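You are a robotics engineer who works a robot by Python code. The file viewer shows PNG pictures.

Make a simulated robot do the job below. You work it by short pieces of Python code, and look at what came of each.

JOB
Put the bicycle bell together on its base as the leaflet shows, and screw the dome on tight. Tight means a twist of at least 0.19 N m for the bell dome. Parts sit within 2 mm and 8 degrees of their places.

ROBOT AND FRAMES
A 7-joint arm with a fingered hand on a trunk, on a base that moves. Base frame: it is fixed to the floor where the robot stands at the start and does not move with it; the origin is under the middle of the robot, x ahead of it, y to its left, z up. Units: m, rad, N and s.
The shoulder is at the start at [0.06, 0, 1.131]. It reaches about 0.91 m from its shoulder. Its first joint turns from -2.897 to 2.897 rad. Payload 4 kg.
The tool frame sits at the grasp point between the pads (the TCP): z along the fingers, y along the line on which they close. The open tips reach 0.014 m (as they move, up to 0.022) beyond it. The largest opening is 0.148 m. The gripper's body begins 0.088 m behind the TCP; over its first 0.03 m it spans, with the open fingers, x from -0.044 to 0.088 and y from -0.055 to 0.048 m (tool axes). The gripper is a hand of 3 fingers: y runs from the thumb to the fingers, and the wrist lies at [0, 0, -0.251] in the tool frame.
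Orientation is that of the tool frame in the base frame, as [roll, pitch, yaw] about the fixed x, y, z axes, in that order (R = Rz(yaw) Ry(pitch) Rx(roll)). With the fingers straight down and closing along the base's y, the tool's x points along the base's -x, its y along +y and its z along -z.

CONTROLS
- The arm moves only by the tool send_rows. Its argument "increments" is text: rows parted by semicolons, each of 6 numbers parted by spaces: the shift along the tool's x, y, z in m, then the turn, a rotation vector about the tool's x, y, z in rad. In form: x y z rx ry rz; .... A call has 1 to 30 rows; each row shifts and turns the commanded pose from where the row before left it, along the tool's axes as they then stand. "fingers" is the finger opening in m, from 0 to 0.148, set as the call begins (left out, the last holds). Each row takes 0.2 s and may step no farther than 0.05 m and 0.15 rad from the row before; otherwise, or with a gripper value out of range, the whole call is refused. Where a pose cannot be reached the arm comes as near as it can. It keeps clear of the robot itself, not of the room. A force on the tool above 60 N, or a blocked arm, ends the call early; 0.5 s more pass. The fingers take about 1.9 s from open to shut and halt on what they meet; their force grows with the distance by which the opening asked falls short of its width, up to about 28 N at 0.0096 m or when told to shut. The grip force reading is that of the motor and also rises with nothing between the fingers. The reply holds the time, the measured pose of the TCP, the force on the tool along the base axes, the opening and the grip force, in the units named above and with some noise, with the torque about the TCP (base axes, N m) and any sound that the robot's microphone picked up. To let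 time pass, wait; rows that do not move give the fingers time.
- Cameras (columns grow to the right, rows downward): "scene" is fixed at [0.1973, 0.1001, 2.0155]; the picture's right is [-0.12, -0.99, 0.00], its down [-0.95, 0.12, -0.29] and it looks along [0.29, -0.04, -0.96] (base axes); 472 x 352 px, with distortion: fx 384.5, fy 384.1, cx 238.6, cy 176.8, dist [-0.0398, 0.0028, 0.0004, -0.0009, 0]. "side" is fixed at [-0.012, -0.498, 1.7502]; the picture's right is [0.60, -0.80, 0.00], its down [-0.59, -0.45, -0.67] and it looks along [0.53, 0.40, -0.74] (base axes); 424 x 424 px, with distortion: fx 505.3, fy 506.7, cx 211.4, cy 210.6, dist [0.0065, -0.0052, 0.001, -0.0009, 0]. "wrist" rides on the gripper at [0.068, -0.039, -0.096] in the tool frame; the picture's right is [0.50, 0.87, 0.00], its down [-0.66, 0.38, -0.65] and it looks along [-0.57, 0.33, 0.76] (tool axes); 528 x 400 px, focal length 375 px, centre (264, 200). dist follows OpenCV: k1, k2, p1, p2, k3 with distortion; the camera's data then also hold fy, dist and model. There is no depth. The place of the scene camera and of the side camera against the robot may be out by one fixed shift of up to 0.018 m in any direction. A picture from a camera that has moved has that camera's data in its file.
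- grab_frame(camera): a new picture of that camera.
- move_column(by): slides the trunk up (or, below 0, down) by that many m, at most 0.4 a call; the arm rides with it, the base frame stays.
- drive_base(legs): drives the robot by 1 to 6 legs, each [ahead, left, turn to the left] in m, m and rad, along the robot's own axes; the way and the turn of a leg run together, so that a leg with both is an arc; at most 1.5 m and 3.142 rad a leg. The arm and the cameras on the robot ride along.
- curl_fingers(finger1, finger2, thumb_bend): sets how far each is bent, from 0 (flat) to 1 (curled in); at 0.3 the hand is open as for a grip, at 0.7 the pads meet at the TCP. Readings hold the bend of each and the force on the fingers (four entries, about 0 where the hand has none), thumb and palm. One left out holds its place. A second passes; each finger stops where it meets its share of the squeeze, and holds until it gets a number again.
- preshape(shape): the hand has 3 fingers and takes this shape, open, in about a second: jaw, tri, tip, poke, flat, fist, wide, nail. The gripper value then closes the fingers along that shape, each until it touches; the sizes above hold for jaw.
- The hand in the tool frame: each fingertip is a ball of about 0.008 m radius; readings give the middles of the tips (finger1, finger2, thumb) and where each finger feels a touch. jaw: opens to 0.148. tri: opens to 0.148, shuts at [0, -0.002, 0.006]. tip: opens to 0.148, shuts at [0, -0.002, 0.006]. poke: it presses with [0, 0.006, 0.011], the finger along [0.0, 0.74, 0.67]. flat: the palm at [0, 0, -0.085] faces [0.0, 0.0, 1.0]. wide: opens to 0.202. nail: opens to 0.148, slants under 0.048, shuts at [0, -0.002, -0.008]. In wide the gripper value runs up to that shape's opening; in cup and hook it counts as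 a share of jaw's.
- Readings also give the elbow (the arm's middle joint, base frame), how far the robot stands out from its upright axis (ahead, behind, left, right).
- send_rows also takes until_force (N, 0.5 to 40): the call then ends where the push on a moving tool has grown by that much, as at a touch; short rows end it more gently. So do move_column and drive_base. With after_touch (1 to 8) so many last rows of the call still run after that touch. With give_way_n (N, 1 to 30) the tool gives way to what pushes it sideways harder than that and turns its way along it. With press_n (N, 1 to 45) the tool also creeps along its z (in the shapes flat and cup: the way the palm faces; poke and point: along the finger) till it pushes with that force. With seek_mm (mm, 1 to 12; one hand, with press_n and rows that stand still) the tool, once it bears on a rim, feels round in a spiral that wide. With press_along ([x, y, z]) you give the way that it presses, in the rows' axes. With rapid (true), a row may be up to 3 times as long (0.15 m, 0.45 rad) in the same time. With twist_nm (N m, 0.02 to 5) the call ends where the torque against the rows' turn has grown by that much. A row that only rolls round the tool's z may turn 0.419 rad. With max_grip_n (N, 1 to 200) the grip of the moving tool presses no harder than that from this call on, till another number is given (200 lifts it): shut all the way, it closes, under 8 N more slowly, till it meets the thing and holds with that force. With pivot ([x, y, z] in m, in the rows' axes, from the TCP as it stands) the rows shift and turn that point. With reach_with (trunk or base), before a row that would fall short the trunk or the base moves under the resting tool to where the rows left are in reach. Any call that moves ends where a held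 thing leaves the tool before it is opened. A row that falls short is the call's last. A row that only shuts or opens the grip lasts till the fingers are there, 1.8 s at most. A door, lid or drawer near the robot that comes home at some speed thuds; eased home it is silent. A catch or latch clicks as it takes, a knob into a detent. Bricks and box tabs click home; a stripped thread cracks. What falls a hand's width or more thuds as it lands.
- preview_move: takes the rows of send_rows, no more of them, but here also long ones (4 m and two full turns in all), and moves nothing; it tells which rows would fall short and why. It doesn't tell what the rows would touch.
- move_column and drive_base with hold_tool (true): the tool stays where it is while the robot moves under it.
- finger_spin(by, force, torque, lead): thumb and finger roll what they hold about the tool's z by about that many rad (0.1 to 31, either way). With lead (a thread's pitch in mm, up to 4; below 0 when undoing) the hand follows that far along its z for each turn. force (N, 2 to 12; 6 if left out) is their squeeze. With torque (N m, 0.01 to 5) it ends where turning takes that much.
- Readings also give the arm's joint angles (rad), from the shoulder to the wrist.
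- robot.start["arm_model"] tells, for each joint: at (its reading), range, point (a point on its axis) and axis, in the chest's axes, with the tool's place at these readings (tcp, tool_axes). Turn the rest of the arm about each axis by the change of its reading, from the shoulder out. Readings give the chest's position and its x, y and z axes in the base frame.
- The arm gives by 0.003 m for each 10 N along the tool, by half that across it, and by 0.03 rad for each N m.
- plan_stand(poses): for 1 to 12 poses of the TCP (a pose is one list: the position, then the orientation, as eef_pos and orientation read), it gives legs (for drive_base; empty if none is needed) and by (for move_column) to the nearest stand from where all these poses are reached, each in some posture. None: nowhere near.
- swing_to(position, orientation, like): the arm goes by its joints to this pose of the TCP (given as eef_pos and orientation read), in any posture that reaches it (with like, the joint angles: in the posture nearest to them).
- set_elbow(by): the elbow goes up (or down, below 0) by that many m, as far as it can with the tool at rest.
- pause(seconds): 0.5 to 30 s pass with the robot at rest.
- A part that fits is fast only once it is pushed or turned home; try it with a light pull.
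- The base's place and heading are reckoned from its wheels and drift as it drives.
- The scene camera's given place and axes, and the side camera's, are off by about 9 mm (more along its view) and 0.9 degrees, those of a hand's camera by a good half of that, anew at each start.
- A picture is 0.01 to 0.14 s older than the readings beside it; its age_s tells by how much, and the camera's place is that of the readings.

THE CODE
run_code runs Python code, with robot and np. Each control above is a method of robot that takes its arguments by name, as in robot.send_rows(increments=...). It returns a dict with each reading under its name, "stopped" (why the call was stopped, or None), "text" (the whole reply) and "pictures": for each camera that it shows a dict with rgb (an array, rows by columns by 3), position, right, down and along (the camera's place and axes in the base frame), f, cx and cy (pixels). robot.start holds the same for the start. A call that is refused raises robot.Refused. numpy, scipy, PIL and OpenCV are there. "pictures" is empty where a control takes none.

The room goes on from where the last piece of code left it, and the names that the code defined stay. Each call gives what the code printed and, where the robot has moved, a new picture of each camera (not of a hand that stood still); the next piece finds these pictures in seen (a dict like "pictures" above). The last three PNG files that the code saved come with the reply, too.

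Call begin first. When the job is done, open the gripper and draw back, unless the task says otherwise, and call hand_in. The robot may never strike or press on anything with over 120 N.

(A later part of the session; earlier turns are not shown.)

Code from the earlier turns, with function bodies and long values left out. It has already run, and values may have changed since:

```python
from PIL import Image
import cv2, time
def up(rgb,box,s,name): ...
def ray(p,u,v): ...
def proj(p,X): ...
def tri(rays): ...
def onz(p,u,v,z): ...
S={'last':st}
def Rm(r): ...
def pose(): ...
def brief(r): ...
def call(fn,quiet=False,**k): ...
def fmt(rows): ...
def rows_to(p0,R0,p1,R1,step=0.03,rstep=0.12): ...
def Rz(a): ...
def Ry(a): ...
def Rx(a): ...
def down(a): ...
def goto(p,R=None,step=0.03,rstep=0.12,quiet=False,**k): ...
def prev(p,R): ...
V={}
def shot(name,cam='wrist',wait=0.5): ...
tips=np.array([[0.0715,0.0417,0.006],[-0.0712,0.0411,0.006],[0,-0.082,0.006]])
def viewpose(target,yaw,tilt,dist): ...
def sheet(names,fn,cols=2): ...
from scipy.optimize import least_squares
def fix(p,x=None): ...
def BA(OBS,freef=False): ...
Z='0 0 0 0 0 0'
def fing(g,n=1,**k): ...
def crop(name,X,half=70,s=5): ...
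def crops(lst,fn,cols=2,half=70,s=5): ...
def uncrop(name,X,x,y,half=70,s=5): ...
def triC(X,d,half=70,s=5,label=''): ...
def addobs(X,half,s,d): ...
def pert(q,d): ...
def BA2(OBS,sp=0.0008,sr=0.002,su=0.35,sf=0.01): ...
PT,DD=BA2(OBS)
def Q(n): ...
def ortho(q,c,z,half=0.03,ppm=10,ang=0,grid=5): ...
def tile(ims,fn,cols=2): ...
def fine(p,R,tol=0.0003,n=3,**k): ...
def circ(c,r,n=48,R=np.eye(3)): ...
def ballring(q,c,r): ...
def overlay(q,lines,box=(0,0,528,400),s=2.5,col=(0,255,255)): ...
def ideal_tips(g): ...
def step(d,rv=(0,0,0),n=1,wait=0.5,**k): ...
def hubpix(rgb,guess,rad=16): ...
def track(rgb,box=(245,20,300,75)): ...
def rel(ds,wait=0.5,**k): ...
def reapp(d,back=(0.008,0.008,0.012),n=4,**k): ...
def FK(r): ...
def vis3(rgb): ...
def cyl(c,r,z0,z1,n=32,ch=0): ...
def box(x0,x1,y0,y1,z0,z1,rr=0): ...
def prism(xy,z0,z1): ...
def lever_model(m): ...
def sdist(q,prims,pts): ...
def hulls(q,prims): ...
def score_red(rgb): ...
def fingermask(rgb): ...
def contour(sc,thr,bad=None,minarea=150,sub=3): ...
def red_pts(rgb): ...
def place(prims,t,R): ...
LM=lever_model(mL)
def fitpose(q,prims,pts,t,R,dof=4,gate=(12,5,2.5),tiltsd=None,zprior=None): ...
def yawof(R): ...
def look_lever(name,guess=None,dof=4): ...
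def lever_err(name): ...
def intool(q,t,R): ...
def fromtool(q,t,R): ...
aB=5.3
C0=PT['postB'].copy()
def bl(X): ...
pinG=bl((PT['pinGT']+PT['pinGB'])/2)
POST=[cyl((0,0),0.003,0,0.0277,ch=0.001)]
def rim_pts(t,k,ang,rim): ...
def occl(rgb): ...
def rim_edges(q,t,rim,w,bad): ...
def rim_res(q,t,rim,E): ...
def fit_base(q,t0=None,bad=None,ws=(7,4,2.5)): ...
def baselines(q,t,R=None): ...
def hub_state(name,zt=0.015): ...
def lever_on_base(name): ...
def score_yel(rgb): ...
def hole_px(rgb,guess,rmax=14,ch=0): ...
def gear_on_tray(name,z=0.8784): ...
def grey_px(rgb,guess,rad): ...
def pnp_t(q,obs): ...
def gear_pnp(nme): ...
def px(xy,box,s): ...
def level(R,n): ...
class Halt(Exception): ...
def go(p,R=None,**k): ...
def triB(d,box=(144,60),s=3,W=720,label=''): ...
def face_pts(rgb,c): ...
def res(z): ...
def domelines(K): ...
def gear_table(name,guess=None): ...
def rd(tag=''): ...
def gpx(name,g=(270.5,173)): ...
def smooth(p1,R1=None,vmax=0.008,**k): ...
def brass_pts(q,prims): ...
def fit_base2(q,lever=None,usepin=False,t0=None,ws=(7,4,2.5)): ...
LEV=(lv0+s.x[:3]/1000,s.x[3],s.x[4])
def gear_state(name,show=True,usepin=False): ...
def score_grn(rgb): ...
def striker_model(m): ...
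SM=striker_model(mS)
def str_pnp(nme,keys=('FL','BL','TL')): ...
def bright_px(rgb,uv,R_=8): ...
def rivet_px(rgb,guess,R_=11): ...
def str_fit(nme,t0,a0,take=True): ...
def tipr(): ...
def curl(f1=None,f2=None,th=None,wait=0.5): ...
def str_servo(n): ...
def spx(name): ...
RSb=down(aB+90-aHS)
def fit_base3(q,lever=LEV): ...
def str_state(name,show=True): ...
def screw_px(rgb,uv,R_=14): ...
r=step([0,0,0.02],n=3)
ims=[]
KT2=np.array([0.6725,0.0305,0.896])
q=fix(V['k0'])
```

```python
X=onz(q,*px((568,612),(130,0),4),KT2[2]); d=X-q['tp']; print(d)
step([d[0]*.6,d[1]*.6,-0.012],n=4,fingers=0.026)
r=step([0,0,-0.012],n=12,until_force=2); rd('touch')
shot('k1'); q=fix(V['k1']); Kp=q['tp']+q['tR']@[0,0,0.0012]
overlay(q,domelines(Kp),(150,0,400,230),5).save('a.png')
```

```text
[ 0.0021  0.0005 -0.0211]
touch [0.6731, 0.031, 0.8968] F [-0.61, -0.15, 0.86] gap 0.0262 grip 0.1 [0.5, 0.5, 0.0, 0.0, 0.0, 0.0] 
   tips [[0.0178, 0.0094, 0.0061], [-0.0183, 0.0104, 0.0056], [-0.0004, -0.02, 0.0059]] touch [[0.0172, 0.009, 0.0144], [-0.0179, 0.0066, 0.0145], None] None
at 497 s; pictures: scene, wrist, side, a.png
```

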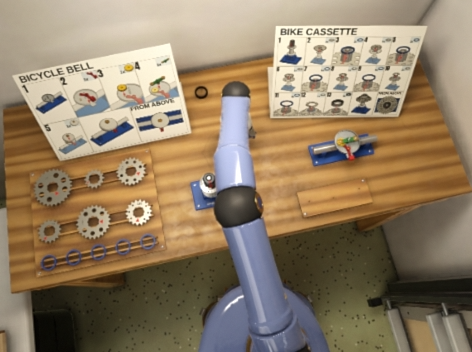

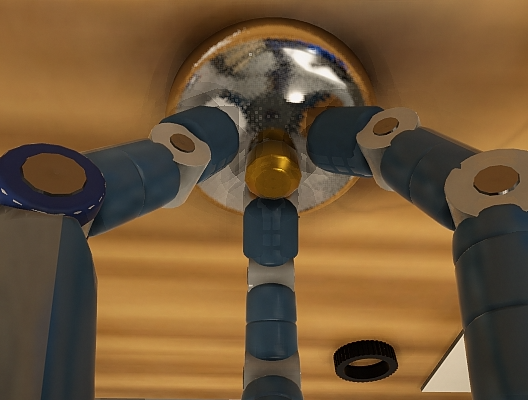

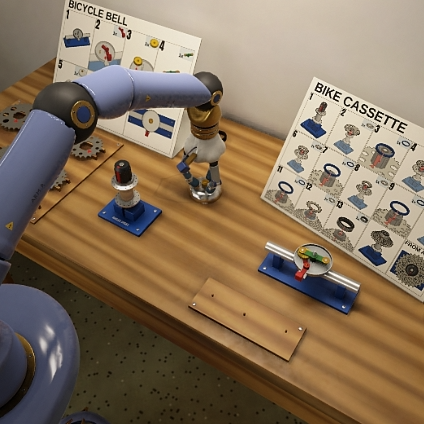

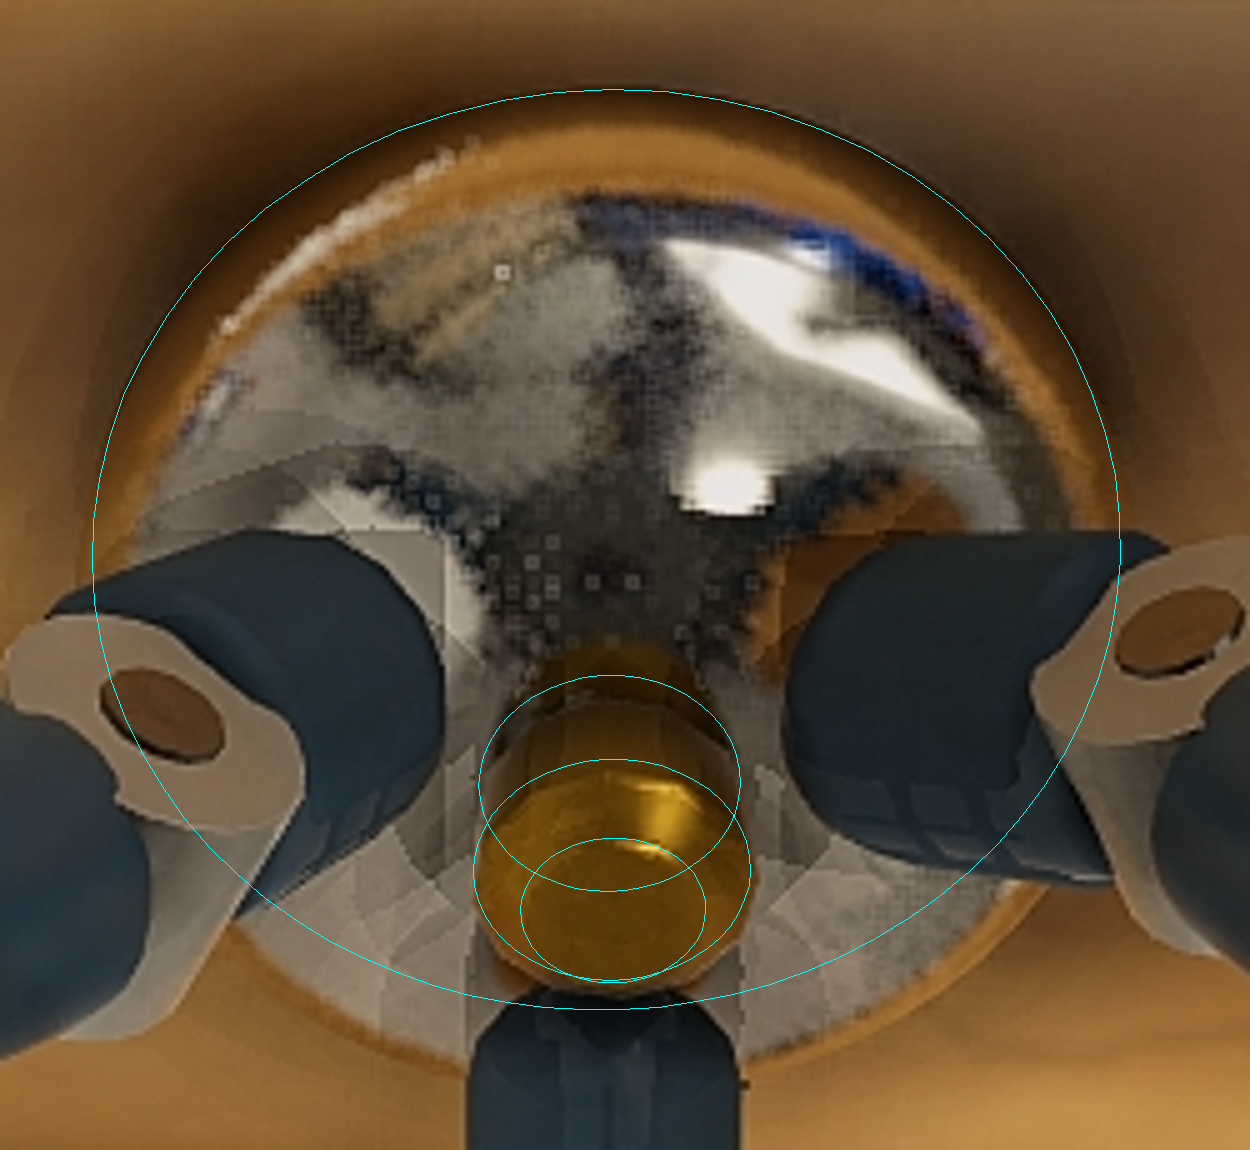

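```python
step([0,0,0.0006])
r=fing(0.0,6,max_grip_n=7); rd('shut'); shot('k2')
step([0,0,0.008],n=4); rd('lift'); shot('k3',wait=0)
call('pause',quiet=True,seconds=3); shot('k4',wait=0)
tile([overlay(fix(V[n]),domelines(fix(V[n])['tp']+fix(V[n])['tR']@[0,0,0.0012]),(155,0,388,230),3) for n in ['k1','k2','k3','k4']],'a.png',2)
```

```text
shut [0.6728, 0.0308, 0.8971] F [0.04, 0.1, 0.23] gap 0.0152 grip 7.5 [6.5, 6.1, 0.0, 0.0, 5.6, 0.0] 
   tips [[0.013, 0.0071, 0.0069], [-0.0129, 0.0088, 0.0059], [-0.0001, -0.0149, 0.0062]] touch [[0.0094, 0.004, 0.0056], [-0.0083, 0.0061, 0.0056], [-0.0012, -0.0094, 0.0064]] None
lift [0.6731, 0.0318, 0.9053] F [-0.01, -0.19, -0.87] gap 0.0153 grip 6.8 [6.1, 6.1, 0.0, 0.1, 6.1, 0.1] 
   tips [[0.013, 0.0071, 0.0069], [-0.0137, 0.0078, 0.0054], [-0.0001, -0.0149, 0.0062]] touch [[0.0094, 0.004, 0.0058], [-0.0099, 0.0044, 0.0057], [-0.0004, -0.0092, 0.0067]] None
at 505 s; pictures: scene, wrist, side, a.png
```

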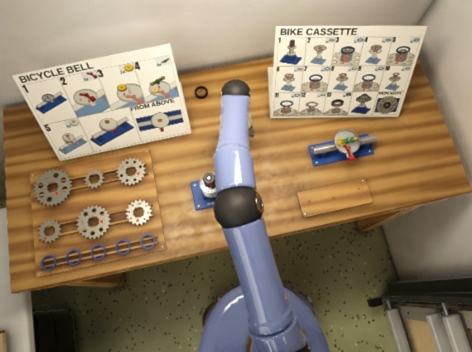

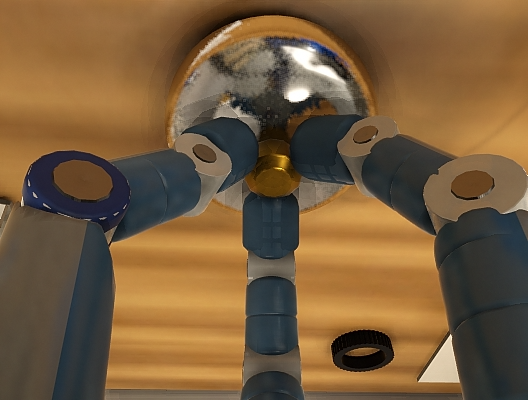

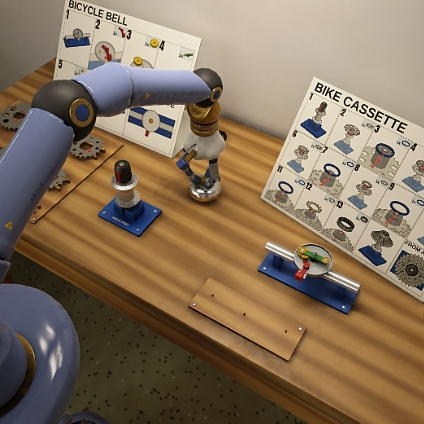

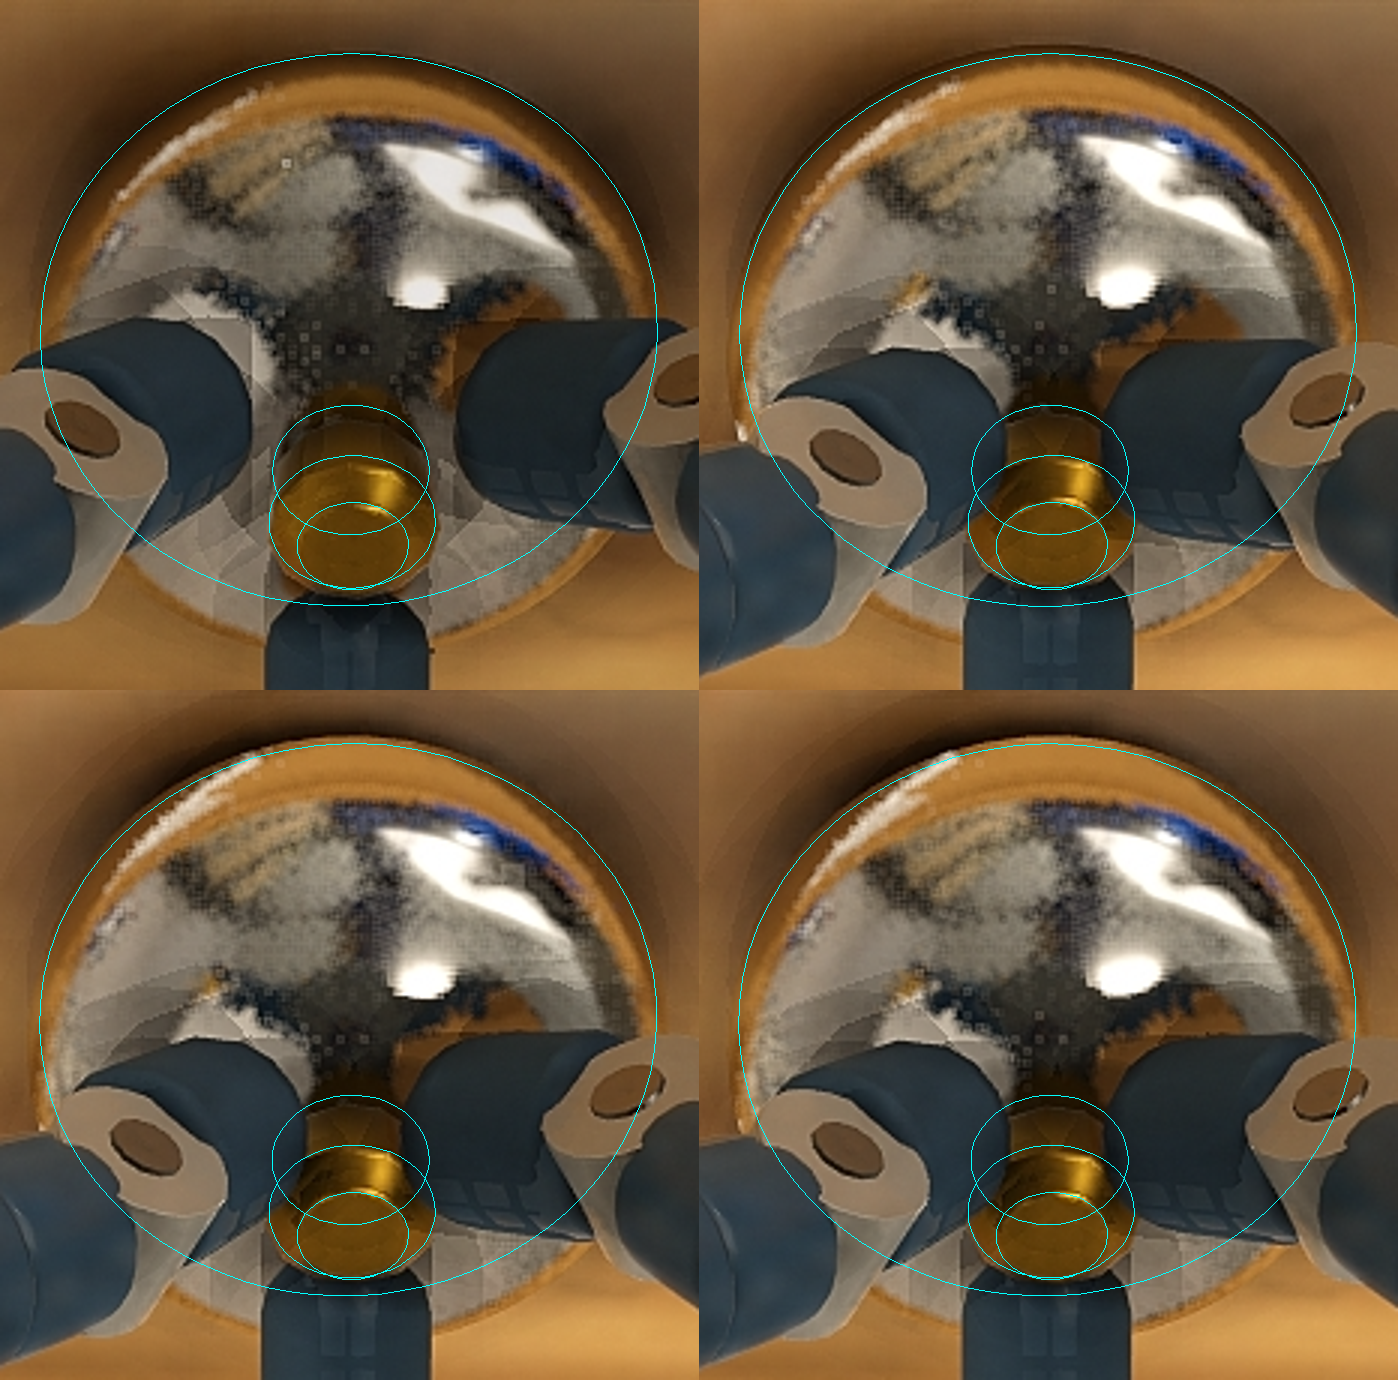

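```python
q=fix(V['k4']); o,dv=ray(q,273,181); HD=q['tR'].T@(o-q['tp']); dv=q['tR'].T@dv; HD=HD+dv*(0.0018-HD[2])/dv[2]; print(HD)
smooth([0.62,-0.10,0.93],RSb); smooth([0.605,-0.125,1.008],RSb)
tg=C0+[0,0,0.0277+0.012+0.0355]-RSb@HD; print(tg)
smooth(tg,RSb); rd()
shot('m0'); q=fix(V['m0'])
overlay(q,domelines(q['tp']+q['tR']@HD)+[circ(PT[k],0.0036) for k in('FR','FL')]+hulls(q,place(LM,C0+LEV[0],Rz(LEV[1]))),(0,0,528,260),2.6).save('a.png')
```

```text
[0.0001 0.0003 0.0018]
t 510.8 pos [ 0.6195 -0.1006  0.9285] ori [-3.141  0.002  2.74 ] F [0.7, 0.0, 0.1] T [0.01, 0.02, 0.0] gap 0.016 grip 7.6 stop None
t 514.1 pos [ 0.6056 -0.1243  1.0073] ori [-3.141  0.002  2.74 ] F [-0.1, 0.1, -1.1] T [0.04, -0.01, -0.02] gap 0.0159 grip 7.4 stop None
[ 0.5987 -0.2954  1.008 ]
t 520.1 pos [ 0.5961 -0.2953  1.0068] ori [-3.142  0.002  2.734] F [-0.1, 0.2, -0.9] T [-0.01, 0.02, 0.01] gap 0.0146 grip 7.1 stop None
 [0.5961, -0.2953, 1.0068] F [-0.1, 0.2, -0.9] gap 0.0146 grip 7.1 [6.1, 6.1, 0.0, 0.0, 6.0, 0.0] 
   tips [[0.0134, 0.0072, 0.0062], [-0.013, 0.0076, 0.0055], [0.0, -0.0137, 0.0062]] touch [[0.0081, 0.0045, 0.0061], [-0.0081, 0.0058, 0.0061], [-0.0017, -0.0095, 0.0064]] None
at 521 s; pictures: scene, wrist, side, a.png
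```

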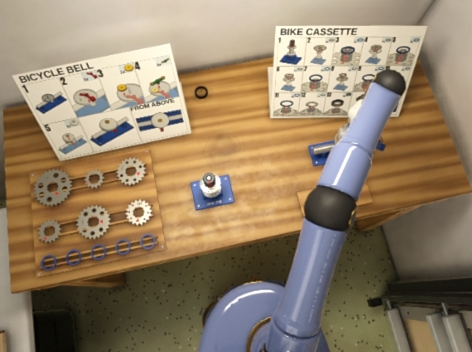

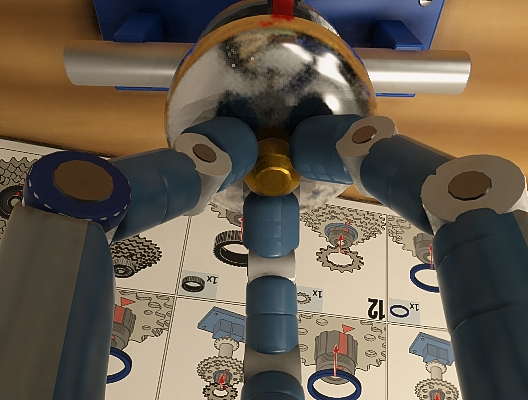

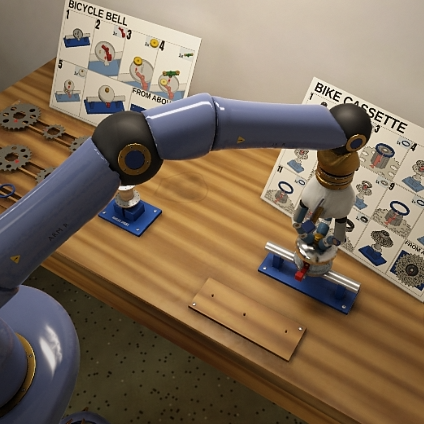

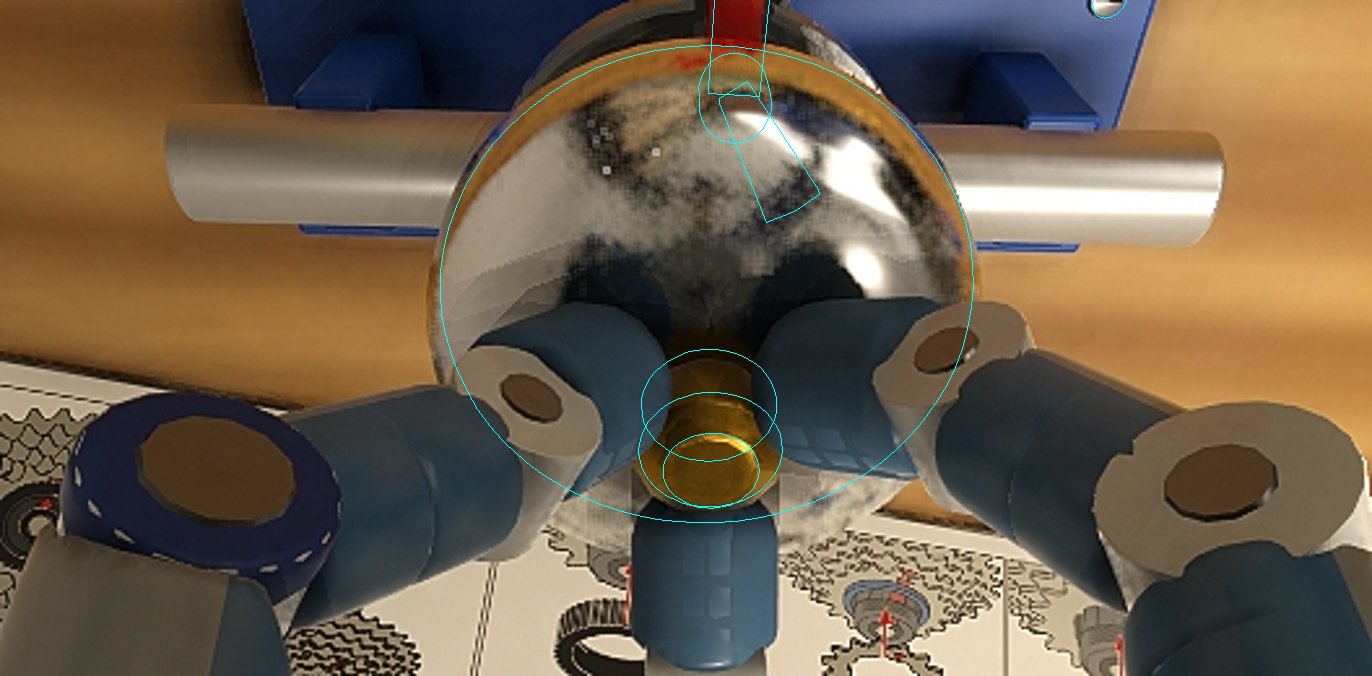

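```python
def gray(rgb): return cv2.GaussianBlur(rgb.astype(np.float32)@np.array([.5,.3,.2],np.float32),(0,0),0.6)
REF={}
for n in ['si1','si2','si3','si4','si5']:
    q=fix(V[n]); REF[n]=(q,fit_base3(q)[0])
def hb(y,z=-0.008,x=0.0): return C0+Rz(aB)@[x,y,z]
FEAT={'FL':(PT['FL'],11),'FR':(PT['FR'],8),'hbL':(hb(0.100),16),'hbR':(hb(-0.100),16),'supL':(hb(0.072,-0.016,-0.011),14),'supR':(hb(-0.072,-0.016,-0.011),14)}
def warp_patch(q,tb,X,half,N=41):
    a=np.linspace(-half,half,N)/2200.; xx,yy=np.meshgrid(a,a)
    W=X+tb-C0+np.stack([xx.ravel(),yy.ravel(),0*xx.ravel()],1); uv=proj(q,W).reshape(N,N,2).astype(np.float32)
    ok=(uv[...,0]>0)&(uv[...,0]<527)&(uv[...,1]>0)&(uv[...,1]<399)
    return cv2.remap(q['rgb'].astype(np.float32),uv[...,0],uv[...,1],cv2.INTER_LINEAR,borderMode=cv2.BORDER_REPLICATE),ok
def track_base(q,ref,t0=None,verbose=True):
    qr,tr=REF[ref]; T_={k:warp_patch(qr,tr,X,h) for k,(X,h) in FEAT.items()}; t=C0.copy() if t0 is None else t0.copy()
    for sig in(4,2,0.8):
        ok={k:cv2.erode((T_[k][1]&warp_patch(q,t,*FEAT[k])[1]).astype(np.uint8),np.ones((5,5)))>0 for k in FEAT}
        use=[k for k in FEAT if ok[k].mean()>0.6]
        def nz(im,m):
            g=cv2.GaussianBlur(im,(0,0),sig)[m]; g=g-g.mean(0); return (g/np.sqrt((g**2).mean())).ravel()
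        TN={k:nz(T_[k][0],ok[k]) for k in use}
        f=lambda z:np.concatenate([nz(warp_patch(q,C0+z/1000,*FEAT[k])[0],ok[k])-TN[k] for k in use]+[z*0.3])
        def jac(z): return np.stack([(f(z+e*0.15)-f(z-e*0.15))/0.3 for e in np.eye(3)],1)
        s=least_squares(f,(t-C0)*1000,jac=jac,loss='soft_l1',f_scale=0.3); t=C0+s.x/1000
    if verbose: print('   ',ref,use,np.round(s.x,2),'rms',round(float(np.sqrt((s.fun**2).mean())),3))
    return t
for n in ['si2','si3','si4','si5']:
    print(n,np.round((REF[n][1]-C0)*1000,2)); track_base(REF[n][0],'si1')
track_base(fix(V['m0']),'si1')
tile([Image.fromarray(np.clip(warp_patch(*REF['si1'],X,h)[0],0,255).astype(np.uint8)).resize((205,205)) for k,(X,h) in FEAT.items()],'a.png',6)
```

```text
screws ['FR'] [0.03 0.15] shift [-0.18 -0.02  0.37]
   screws []  shift [ 0.04  0.05 -0.16]
   screws ['FR'] [-1.28 -0.01] shift [ 0.55  0.17 -1.32]
   screws ['FR'] [-0.06  0.37] shift [-0.05 -0.    0.05]
   screws ['FR'] [0.01 0.18] shift [-0.09 -0.01  0.13]
si2 [ 0.37 -0.48 -0.46]
    si1 ['FL', 'FR', 'hbL', 'hbR', 'supL', 'supR'] [ 0.3  -0.69  0.23] rms 0.135
si3 [-0.54  0.5   1.25]
    si1 ['FL', 'FR', 'hbL', 'hbR', 'supL', 'supR'] [ 0.17  0.74 -0.07] rms 0.164
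si4 [-2.56 -0.69  1.31]
    si1 ['FL', 'FR', 'hbL', 'hbR', 'supL', 'supR'] [-2.07 -0.73  0.84] rms 0.178
si5 [ 0.08 -0.03  0.1 ]
    si1 ['FL', 'FR', 'hbL', 'hbR', 'supL', 'supR'] [ 0.61  0.01 -0.09] rms 0.243
    si1 ['hbL', 'hbR', 'supL', 'supR'] [ 0.33 -0.69  0.52] rms 0.162
at 521 s; pictures: a.png
```

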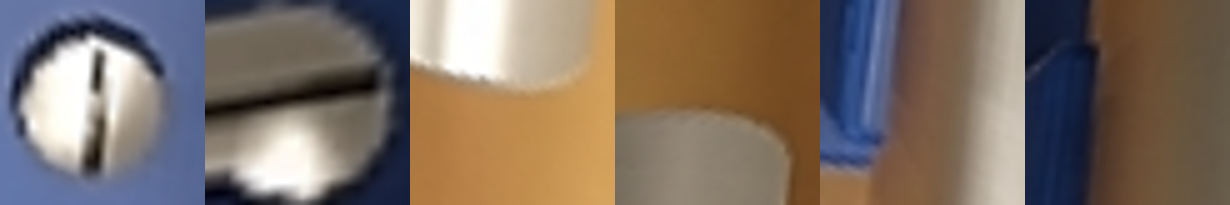

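```python
def dome_state(name,refs=('si1','si4')):
    shot(name); q=fix(V[name]); tb=np.mean([track_base(q,r_,verbose=False) for r_ in refs],0)
    K=q['tp']+q['tR']@HD; err=K-tb
    print(name,'knobtop-floor',np.round(err*1000,2),'base off',np.round((tb-C0)*1000,1),'F',S['last'].get('mean force'),'T',S['last']['ft_torque'],S['last']['finger forces'],S['last']['eef_pos'])
    overlay(q,domelines(K)+[circ(PT[k]+tb-C0,0.0036) for k in('FR','FL')]+hulls(q,place(LM,tb+LEV[0],Rz(LEV[1]))),(0,0,528,260),2.6).save('a.png')
    return err,q,tb
err,q,tb=dome_state('m1')
r=step(-err+[0,0,0.064],n=6,until_force=2); print(r['stopped']); err,q,tb=dome_state('m2')
r=step(-err+[0,0,0.056],n=6,until_force=2); print(r['stopped']); err,q,tb=dome_state('m3')
```

```text
m1 knobtop-floor [-1.49  0.11 74.99] base off [ 0.1 -0.6  0.9] F [0.0, 0.08, -0.19] T [0.0, -0.03, 0.02] [6.1, 6.1, 0.0, 0.1, 6.0, 0.1] [0.5962, -0.2954, 1.0067]
None
m2 knobtop-floor [-0.56 -0.35 64.27] base off [-0.8 -0.3  1.5] F [-0.35, 0.28, -0.58] T [0.01, -0.01, -0.03] [6.2, 6.1, 0.1, 0.0, 6.0, 0.1] [0.5979, -0.2944, 0.9961]
None
m3 knobtop-floor [ 1.32  0.06 55.72] base off [0.3 0.2 1.8] F [0.51, -0.1, -0.66] T [-0.01, 0.0, 0.03] [6.2, 6.1, 0.0, 0.0, 5.8, 0.0] [0.6005, -0.2956, 0.9888]
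at 526 s; pictures: scene, wrist, side, a.png
```

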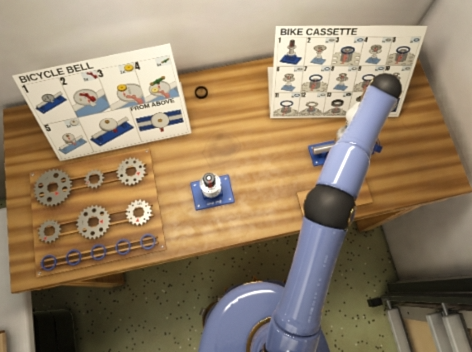

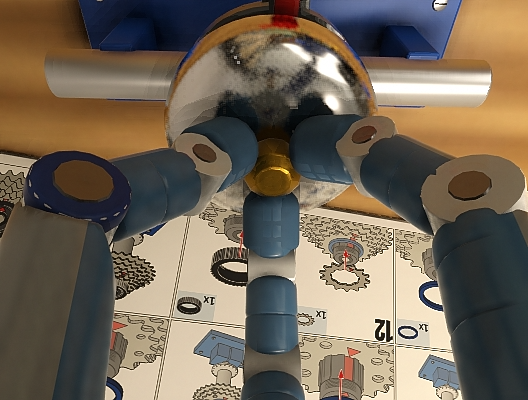

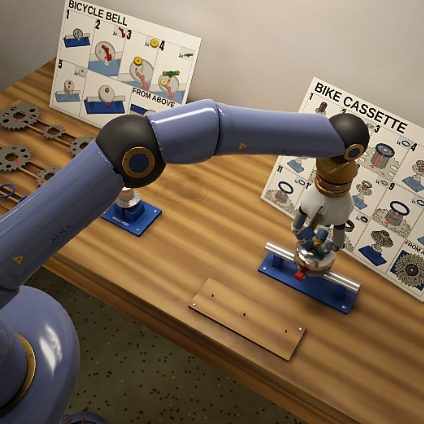

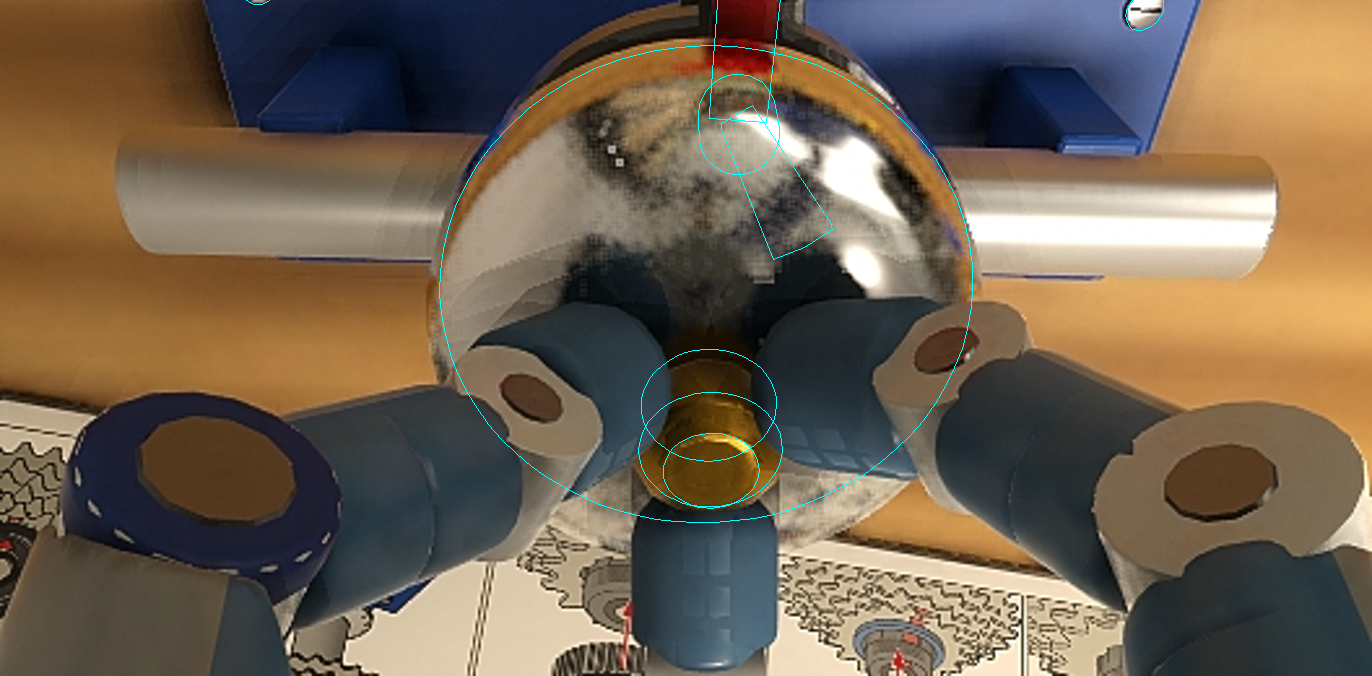

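```python
for i in range(7):
    r=step([-err[0]*0.7,-err[1]*0.7,-0.002],n=2,until_force=2); err,q,tb=dome_state('m4')
    if r['stopped'] or S['last']['mean force'][2]>0.3: print('contact',r['stopped']); break
print(r['text'])
```

```text
m4 knobtop-floor [ 0.75  0.55 54.03] base off [-1.3  0.2  0.3] F [0.06, -0.08, -0.22] T [-0.01, -0.02, 0.0] [5.6, 5.9, 0.0, 0.0, 6.3, 0.0] [0.5997, -0.2953, 0.9854]
m4 knobtop-floor [-1.05 -0.43 51.96] base off [ 0.   1.  -0.2] F [-0.05, -0.04, -0.33] T [-0.01, -0.01, 0.01] [5.7, 5.9, 0.1, 0.0, 6.3, 0.1] [0.5979, -0.297, 0.9839]
m4 knobtop-floor [ 0.4   0.42 49.95] base off [-0.5  0.6  1.8] F [-0.16, 0.39, -0.29] T [-0.01, 0.03, -0.01] [6.4, 6.5, 0.0, 0.0, 6.6, 0.1] [0.5981, -0.295, 0.9832]
m4 knobtop-floor [-0.37  0.56 47.78] base off [-0.1 -0.6  0.2] F [-0.03, 0.11, -0.66] T [-0.03, 0.02, 0.02] [6.2, 6.6, 0.0, 0.1, 6.6, 0.1] [0.5977, -0.2943, 0.9788]
m4 knobtop-floor [ 0.08 -0.14 45.47] base off [-0.5  0.5  0.2] F [0.27, 1.54, -1.42] T [-0.02, 0.0, 0.04] [5.4, 7.0, 0.0, 0.0, 5.4, 0.0] [0.5978, -0.2949, 0.9767]
contact stopped in row 2: the force on the tool changed by as much as was asked; the commanded pose now lies on the row's line, as far along as the tool got
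time: 534.4
eef_pos: [0.5978, -0.2949, 0.9767]
orientation: [3.14, 0.002, 2.734]
ft_force: [0.5, 1.3, -1.6]
ft_torque: [0.0, -0.04, -0.01]
finger_gap: 0.0158
finger_force: 7.1
shape: tip
bend: [0.66, 0.66, 0.66]
finger forces: [5.4, 6.9, 0.0, 0.1, 5.6, 0.1]
fingertips: [[0.0133, 0.0075, 0.0048], [-0.0133, 0.0075, 0.0059], [-0.0005, -0.0139, 0.0048]]
touch: [[0.0089, 0.0039, 0.0046], [-0.0091, 0.0063, 0.0076], [-0.001, -0.0076, 0.0051]]
joint angles: [0.311, 0.99, -0.438, 0.941, 0.38, 1.278, -1.84]
elbow: [0.3416, -0.1055, 1.2911]
joints allow a turn about the tool's z of: [5.061, -1.396]
trunk travel left (down, up): [-0.567, 0.023]
robot x, y, heading: [0.0, 0.0044, -0.001]
stands out: [0.658, 0.285, 0.326, 0.354]
chest position: [-0.0002, -0.0013, 1.132]
chest axes: [[1.0, 0.0001, -0.0003], [-0.0001, 1.0, 0.0], [0.0003, 0.0, 1.0]]
stopped in row 2: the force on the tool changed by as much as was asked; the commanded pose now lies on the row's line, as far along as the tool got
at 535 s; pictures: scene, wrist, side, a.png
```

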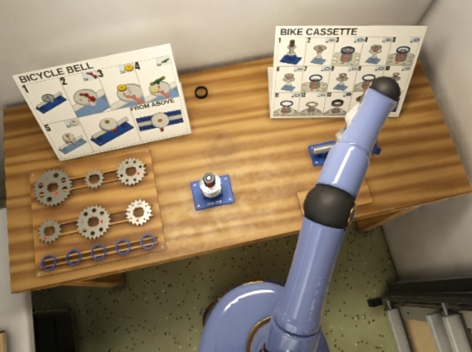

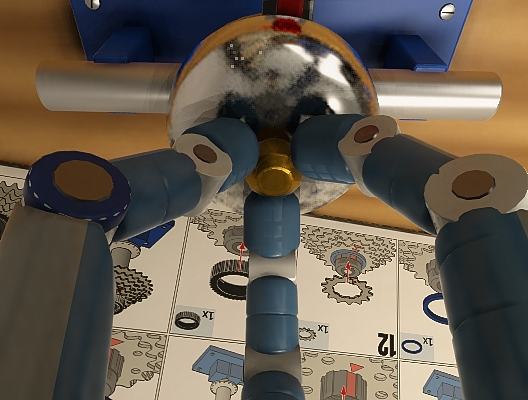

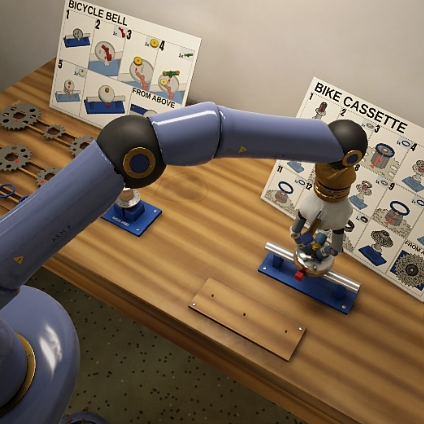

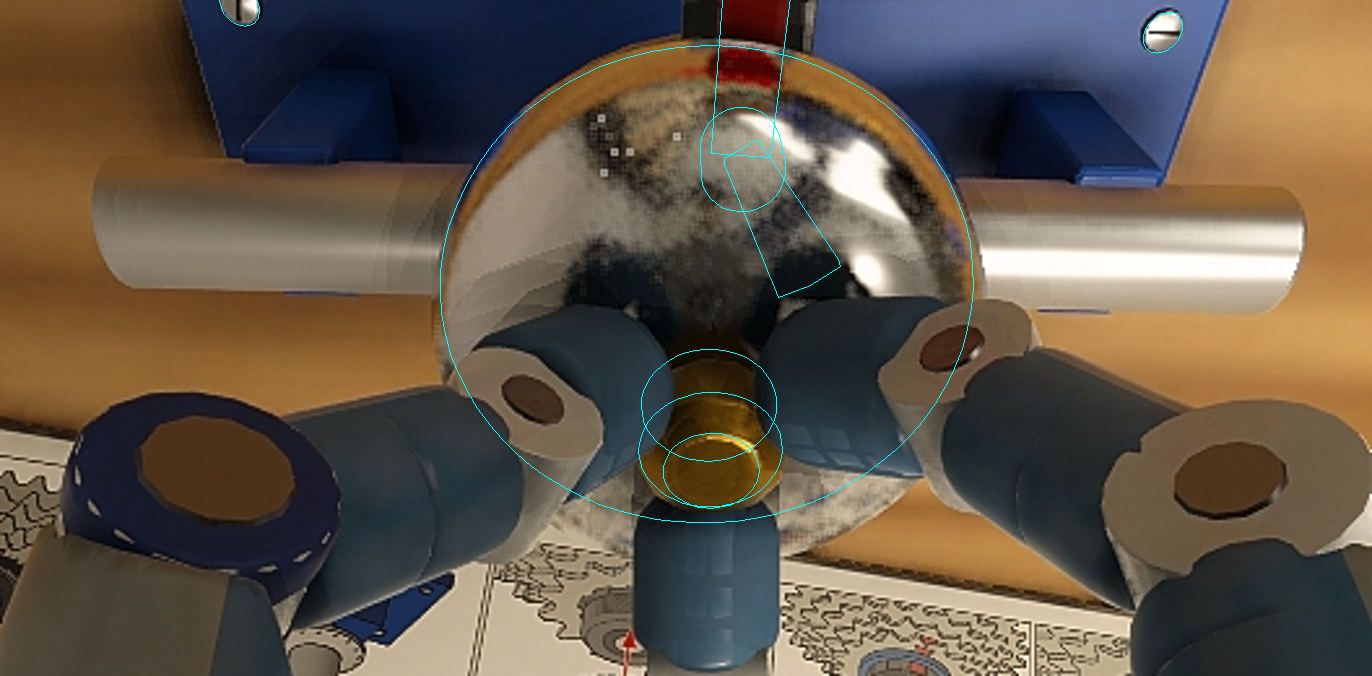

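```python
def tq(n=6):
    A=[];F=[]
    for i in range(n):
        r=call('pause',quiet=True,seconds=0.5); A.append(r['ft_torque']); F.append(r['mean force'])
    return np.mean(A,0),np.mean(F,0)
print(tq(3))
step([0.0001,0.0007,-0.0006]); print(tq(3)); rd()
r=call('send_rows',increments=';'.join([Z]*5),press_n=2.5); print(tq(3)); err,q,tb=dome_state('m5')
r=call('send_rows',increments=';'.join(['0 0 0 0 0 0.15']*8),press_n=2.5,twist_nm=0.1); print(r['text']); print(tq(3)); shot('m6')
```

```text
(array([ 0.0167, -0.05  ,  0.01  ]), array([ 0.6933,  1.5667, -2.1333]))
(array([0.01  , 0.    , 0.0033]), array([-0.17  ,  0.7067, -2.0133]))
 [0.5979, -0.2948, 0.9768] F [-0.11, 0.86, -1.94] gap 0.0152 grip 6.9 [5.2, 6.0, 0.0, 0.0, 5.6, 0.0] 
   tips [[0.0135, 0.0079, 0.0063], [-0.0133, 0.0075, 0.0059], [0.0007, -0.0141, 0.0064]] touch [[0.0088, 0.0045, 0.006], [-0.0081, 0.0055, 0.0054], [-0.0004, -0.008, 0.0068]] None
t 540.6 pos [ 0.598  -0.2948  0.9766] ori [-3.142  0.002  2.734] F [-0.1, 0.7, 1.1] T [0.01, 0.02, 0.07] gap 0.0153 grip 7.3 stop None
(array([-0.01  , -0.0033,  0.0167]), array([-0.4733,  0.45  ,  1.13  ]))
m5 knobtop-floor [ 0.25  0.05 45.31] base off [-0.5  0.6  0.2] F [-0.26, 0.27, 1.0] T [-0.03, 0.04, 0.0] [5.8, 7.3, 0.0, 0.1, 6.3, 0.0] [0.598, -0.2947, 0.9766]
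t 544.7 pos [ 0.598  -0.2946  0.9777] ori [ 3.141 -0.002  1.532] F [-0.2, 1.8, 1.2] T [-0.03, 0.0, 0.03] gap 0.0148 grip 7.4 stop None
time: 544.7
eef_pos: [0.598, -0.2946, 0.9777]
orientation: [3.141, -0.002, 1.532]
ft_force: [-0.2, 1.8, 1.2]
ft_torque: [-0.03, 0.0, 0.03]
finger_gap: 0.0148
finger_force: 7.4
shape: tip
bend: [0.66, 0.66, 0.66]
finger forces: [6.2, 8.6, 0.0, 0.0, 6.3, 0.0]
fingertips: [[0.013, 0.0064, 0.0062], [-0.0133, 0.0075, 0.0059], [0.0007, -0.0141, 0.0064]]
touch: [[0.0097, 0.0041, 0.0061], [-0.0091, 0.0057, 0.008], [0.0002, -0.0086, 0.006]]
joint angles: [0.244, 1.028, -0.607, 0.932, 0.532, 1.314, -0.702]
elbow: [0.351, -0.0954, 1.2792]
joints allow a turn about the tool's z of: [3.84, -2.618]
trunk travel left (down, up): [-0.567, 0.023]
robot x, y, heading: [0.0, 0.0044, -0.001]
stands out: [0.652, 0.285, 0.327, 0.351]
chest position: [-0.0007, -0.001, 1.1321]
chest axes: [[1.0, 0.0002, 0.0002], [-0.0002, 1.0, -0.0004], [-0.0002, 0.0004, 1.0]]
(array([ 0.0033, -0.01  ,  0.0367]), array([-0.37  ,  2.2933,  2.86  ]))
at 547 s; pictures: scene, wrist, side, a.png
```

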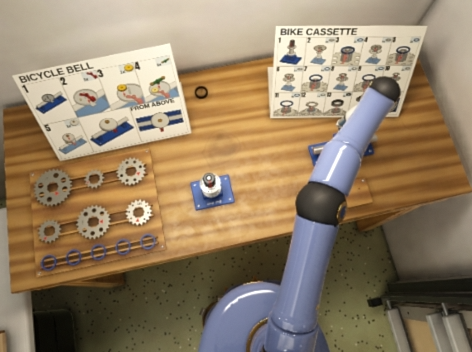

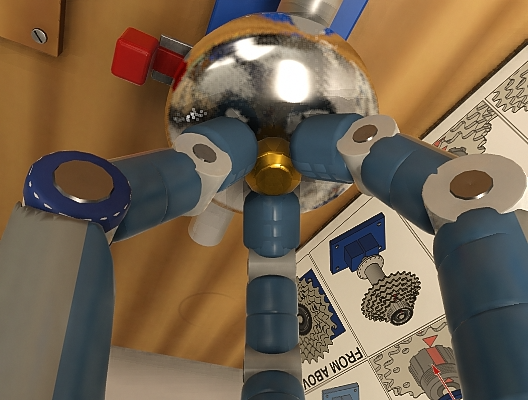

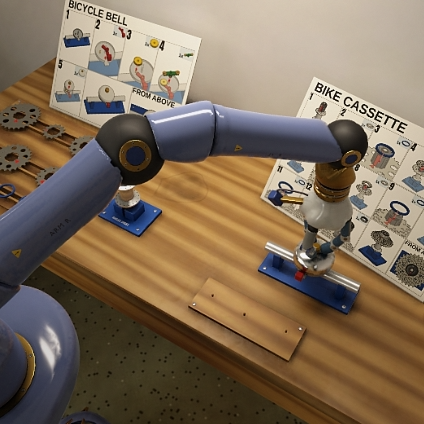

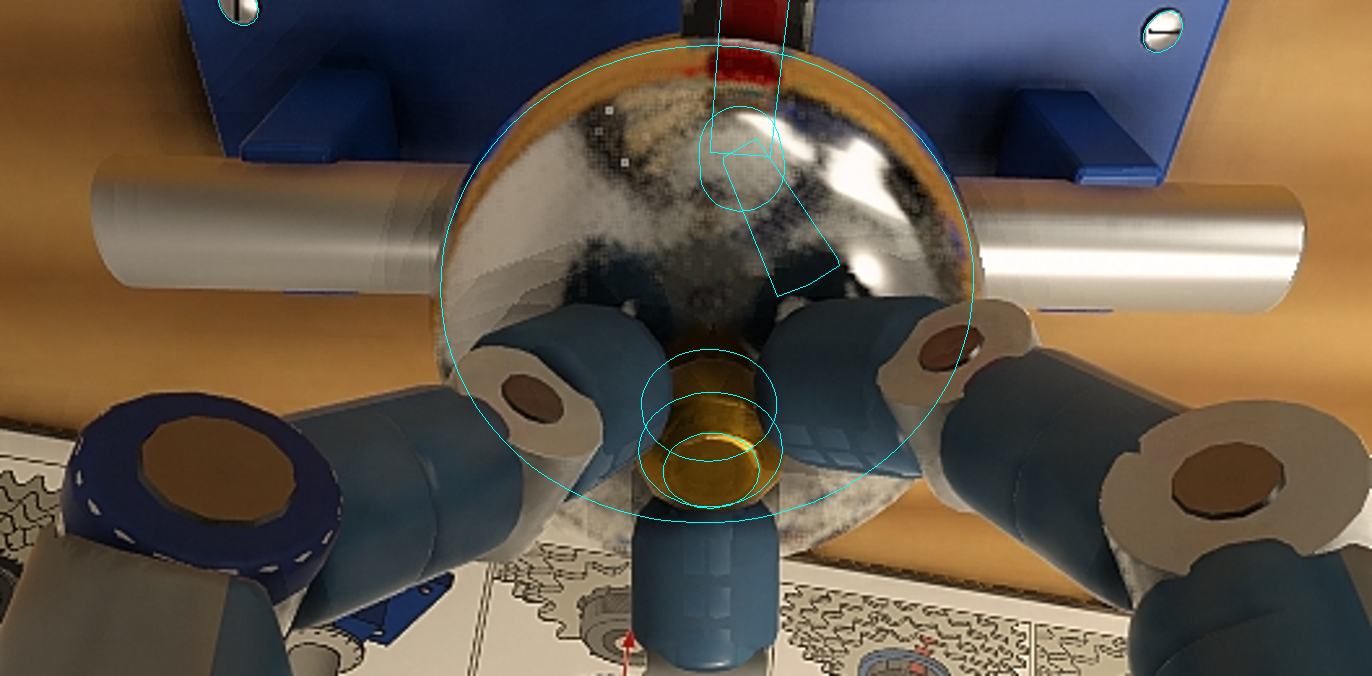

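```python
TURN=1.2
def relieve(F):
    d=np.clip(np.array([F[0],F[1],0])*0.00035,-0.001,0.001); return d
def turn(n,dr=0.15,press=2.0,tw=0.1):
    global TURN
    y0=yawof(pose()[1]); F=S['last'].get('mean force',[0,0,0]); d=pose()[1].T@relieve(F)
    rows=[[d[0],d[1],0,0,0,dr]]+[[0,0,0,0,0,dr]]*(n-1)
    r=call('send_rows',quiet=True,increments=fmt(rows),press_n=press,twist_nm=tw)
    dy=np.radians((y0-yawof(pose()[1])+90)%360-90); TURN+=dy; T_,F=tq(3)
    print('turned',round(dy,2),'total',round(TURN,2),r['eef_pos'],'T',np.round(T_,3),'F',np.round(F,1),S['last']['finger forces'],r['stopped'],[l for l in r['text'].split('\n') if 'sound' in l or 'allow' in l or 'hear' in l])
    return r
for i in range(3):
    r=turn(7)
    if r['stopped']: break
shot('m7')
```

```text
turned 1.05 total 2.25 [0.5985, -0.2941, 0.9775] T [-0.02   0.01   0.033] F [0.3 0.9 2.9] [5.7, 8.5, 0.0, 0.2, 7.4, 0.0] None ["joints allow a turn about the tool's z of: [2.793, -3.665]"]
turned 1.05 total 3.3 [0.5987, -0.2951, 0.977] T [0.017 0.017 0.037] F [ 0.4 -0.3  1. ] [6.1, 7.6, 0.0, 0.0, 7.1, 0.0] None ["joints allow a turn about the tool's z of: [1.745, -4.712]"]
turned 1.05 total 4.35 [0.5988, -0.2953, 0.9767] T [0.04 0.03 0.04] F [ 0.1 -0.4  1.2] [6.1, 8.7, 0.0, 0.0, 6.6, 0.0] None ["joints allow a turn about the tool's z of: [0.698, -5.76]"]
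at 557 s; pictures: scene, wrist, side
```

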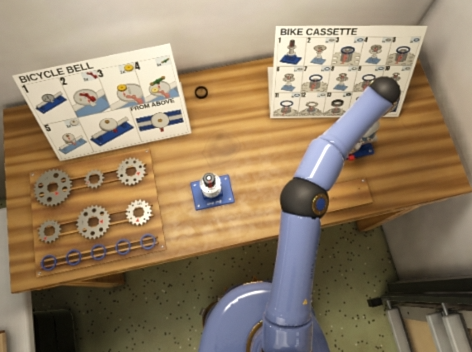

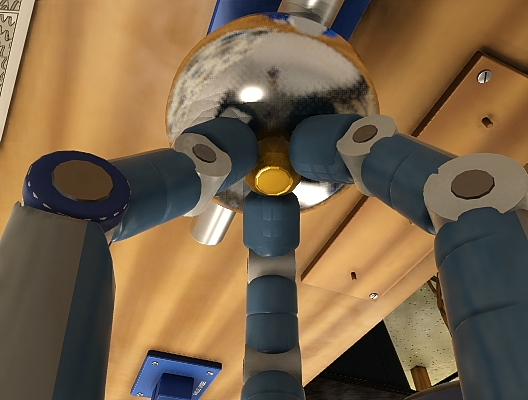

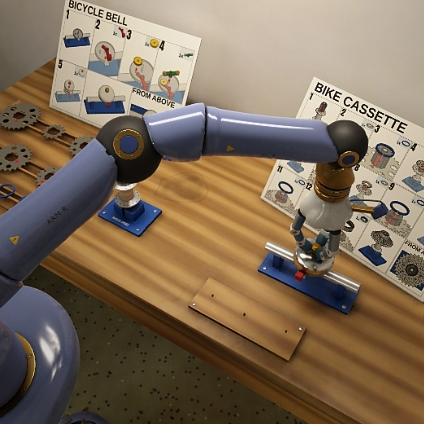

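```python
r=step([0,0,0.003],n=3,until_force=4); print(r['stopped'],r['eef_pos'],tq(2))
fing(0.032,3); rd('open')
step([0,0,0.002])
def wind(a):
    n=int(np.ceil(abs(a)/0.25)); r=call('send_rows',increments=fmt([[0,0,0,0,0,a/n]]*n)); return r
wind(-4.35); shot('m8'); q=fix(V['m8']); tb=np.mean([track_base(q,r_,verbose=False) for r_ in('si1','si4')],0)
print(np.round((q['tp']-tb)*1000,1))
overlay(q,domelines(tb+[0,0,0.0453]),(150,0,400,230),5).save('a.png')
```

```text
None [0.5988, -0.2954, 0.9773] (array([-0.005,  0.01 ,  0.035]), array([-1.155, -0.395, -4.06 ]))
open [0.6002, -0.2942, 0.9789] F [-0.37, -0.38, -0.94] gap 0.0311 grip 0.0 [0.0, 0.0, 0.0, 0.1, 0.1, 0.1] 
   tips [[0.0213, 0.0115, 0.0065], [-0.0211, 0.0121, 0.0064], [0.0002, -0.0238, 0.006]] touch None None
t 566.4 pos [ 0.5984 -0.294   0.9808] ori [ 3.138 -0.002  2.74 ] F [0.4, 0.1, -0.7] T [-0.02, -0.01, 0.0] gap 0.0311 grip 0.1 stop None
[ 0.1  0.8 50. ]
at 567 s; pictures: scene, wrist, side, a.png
```

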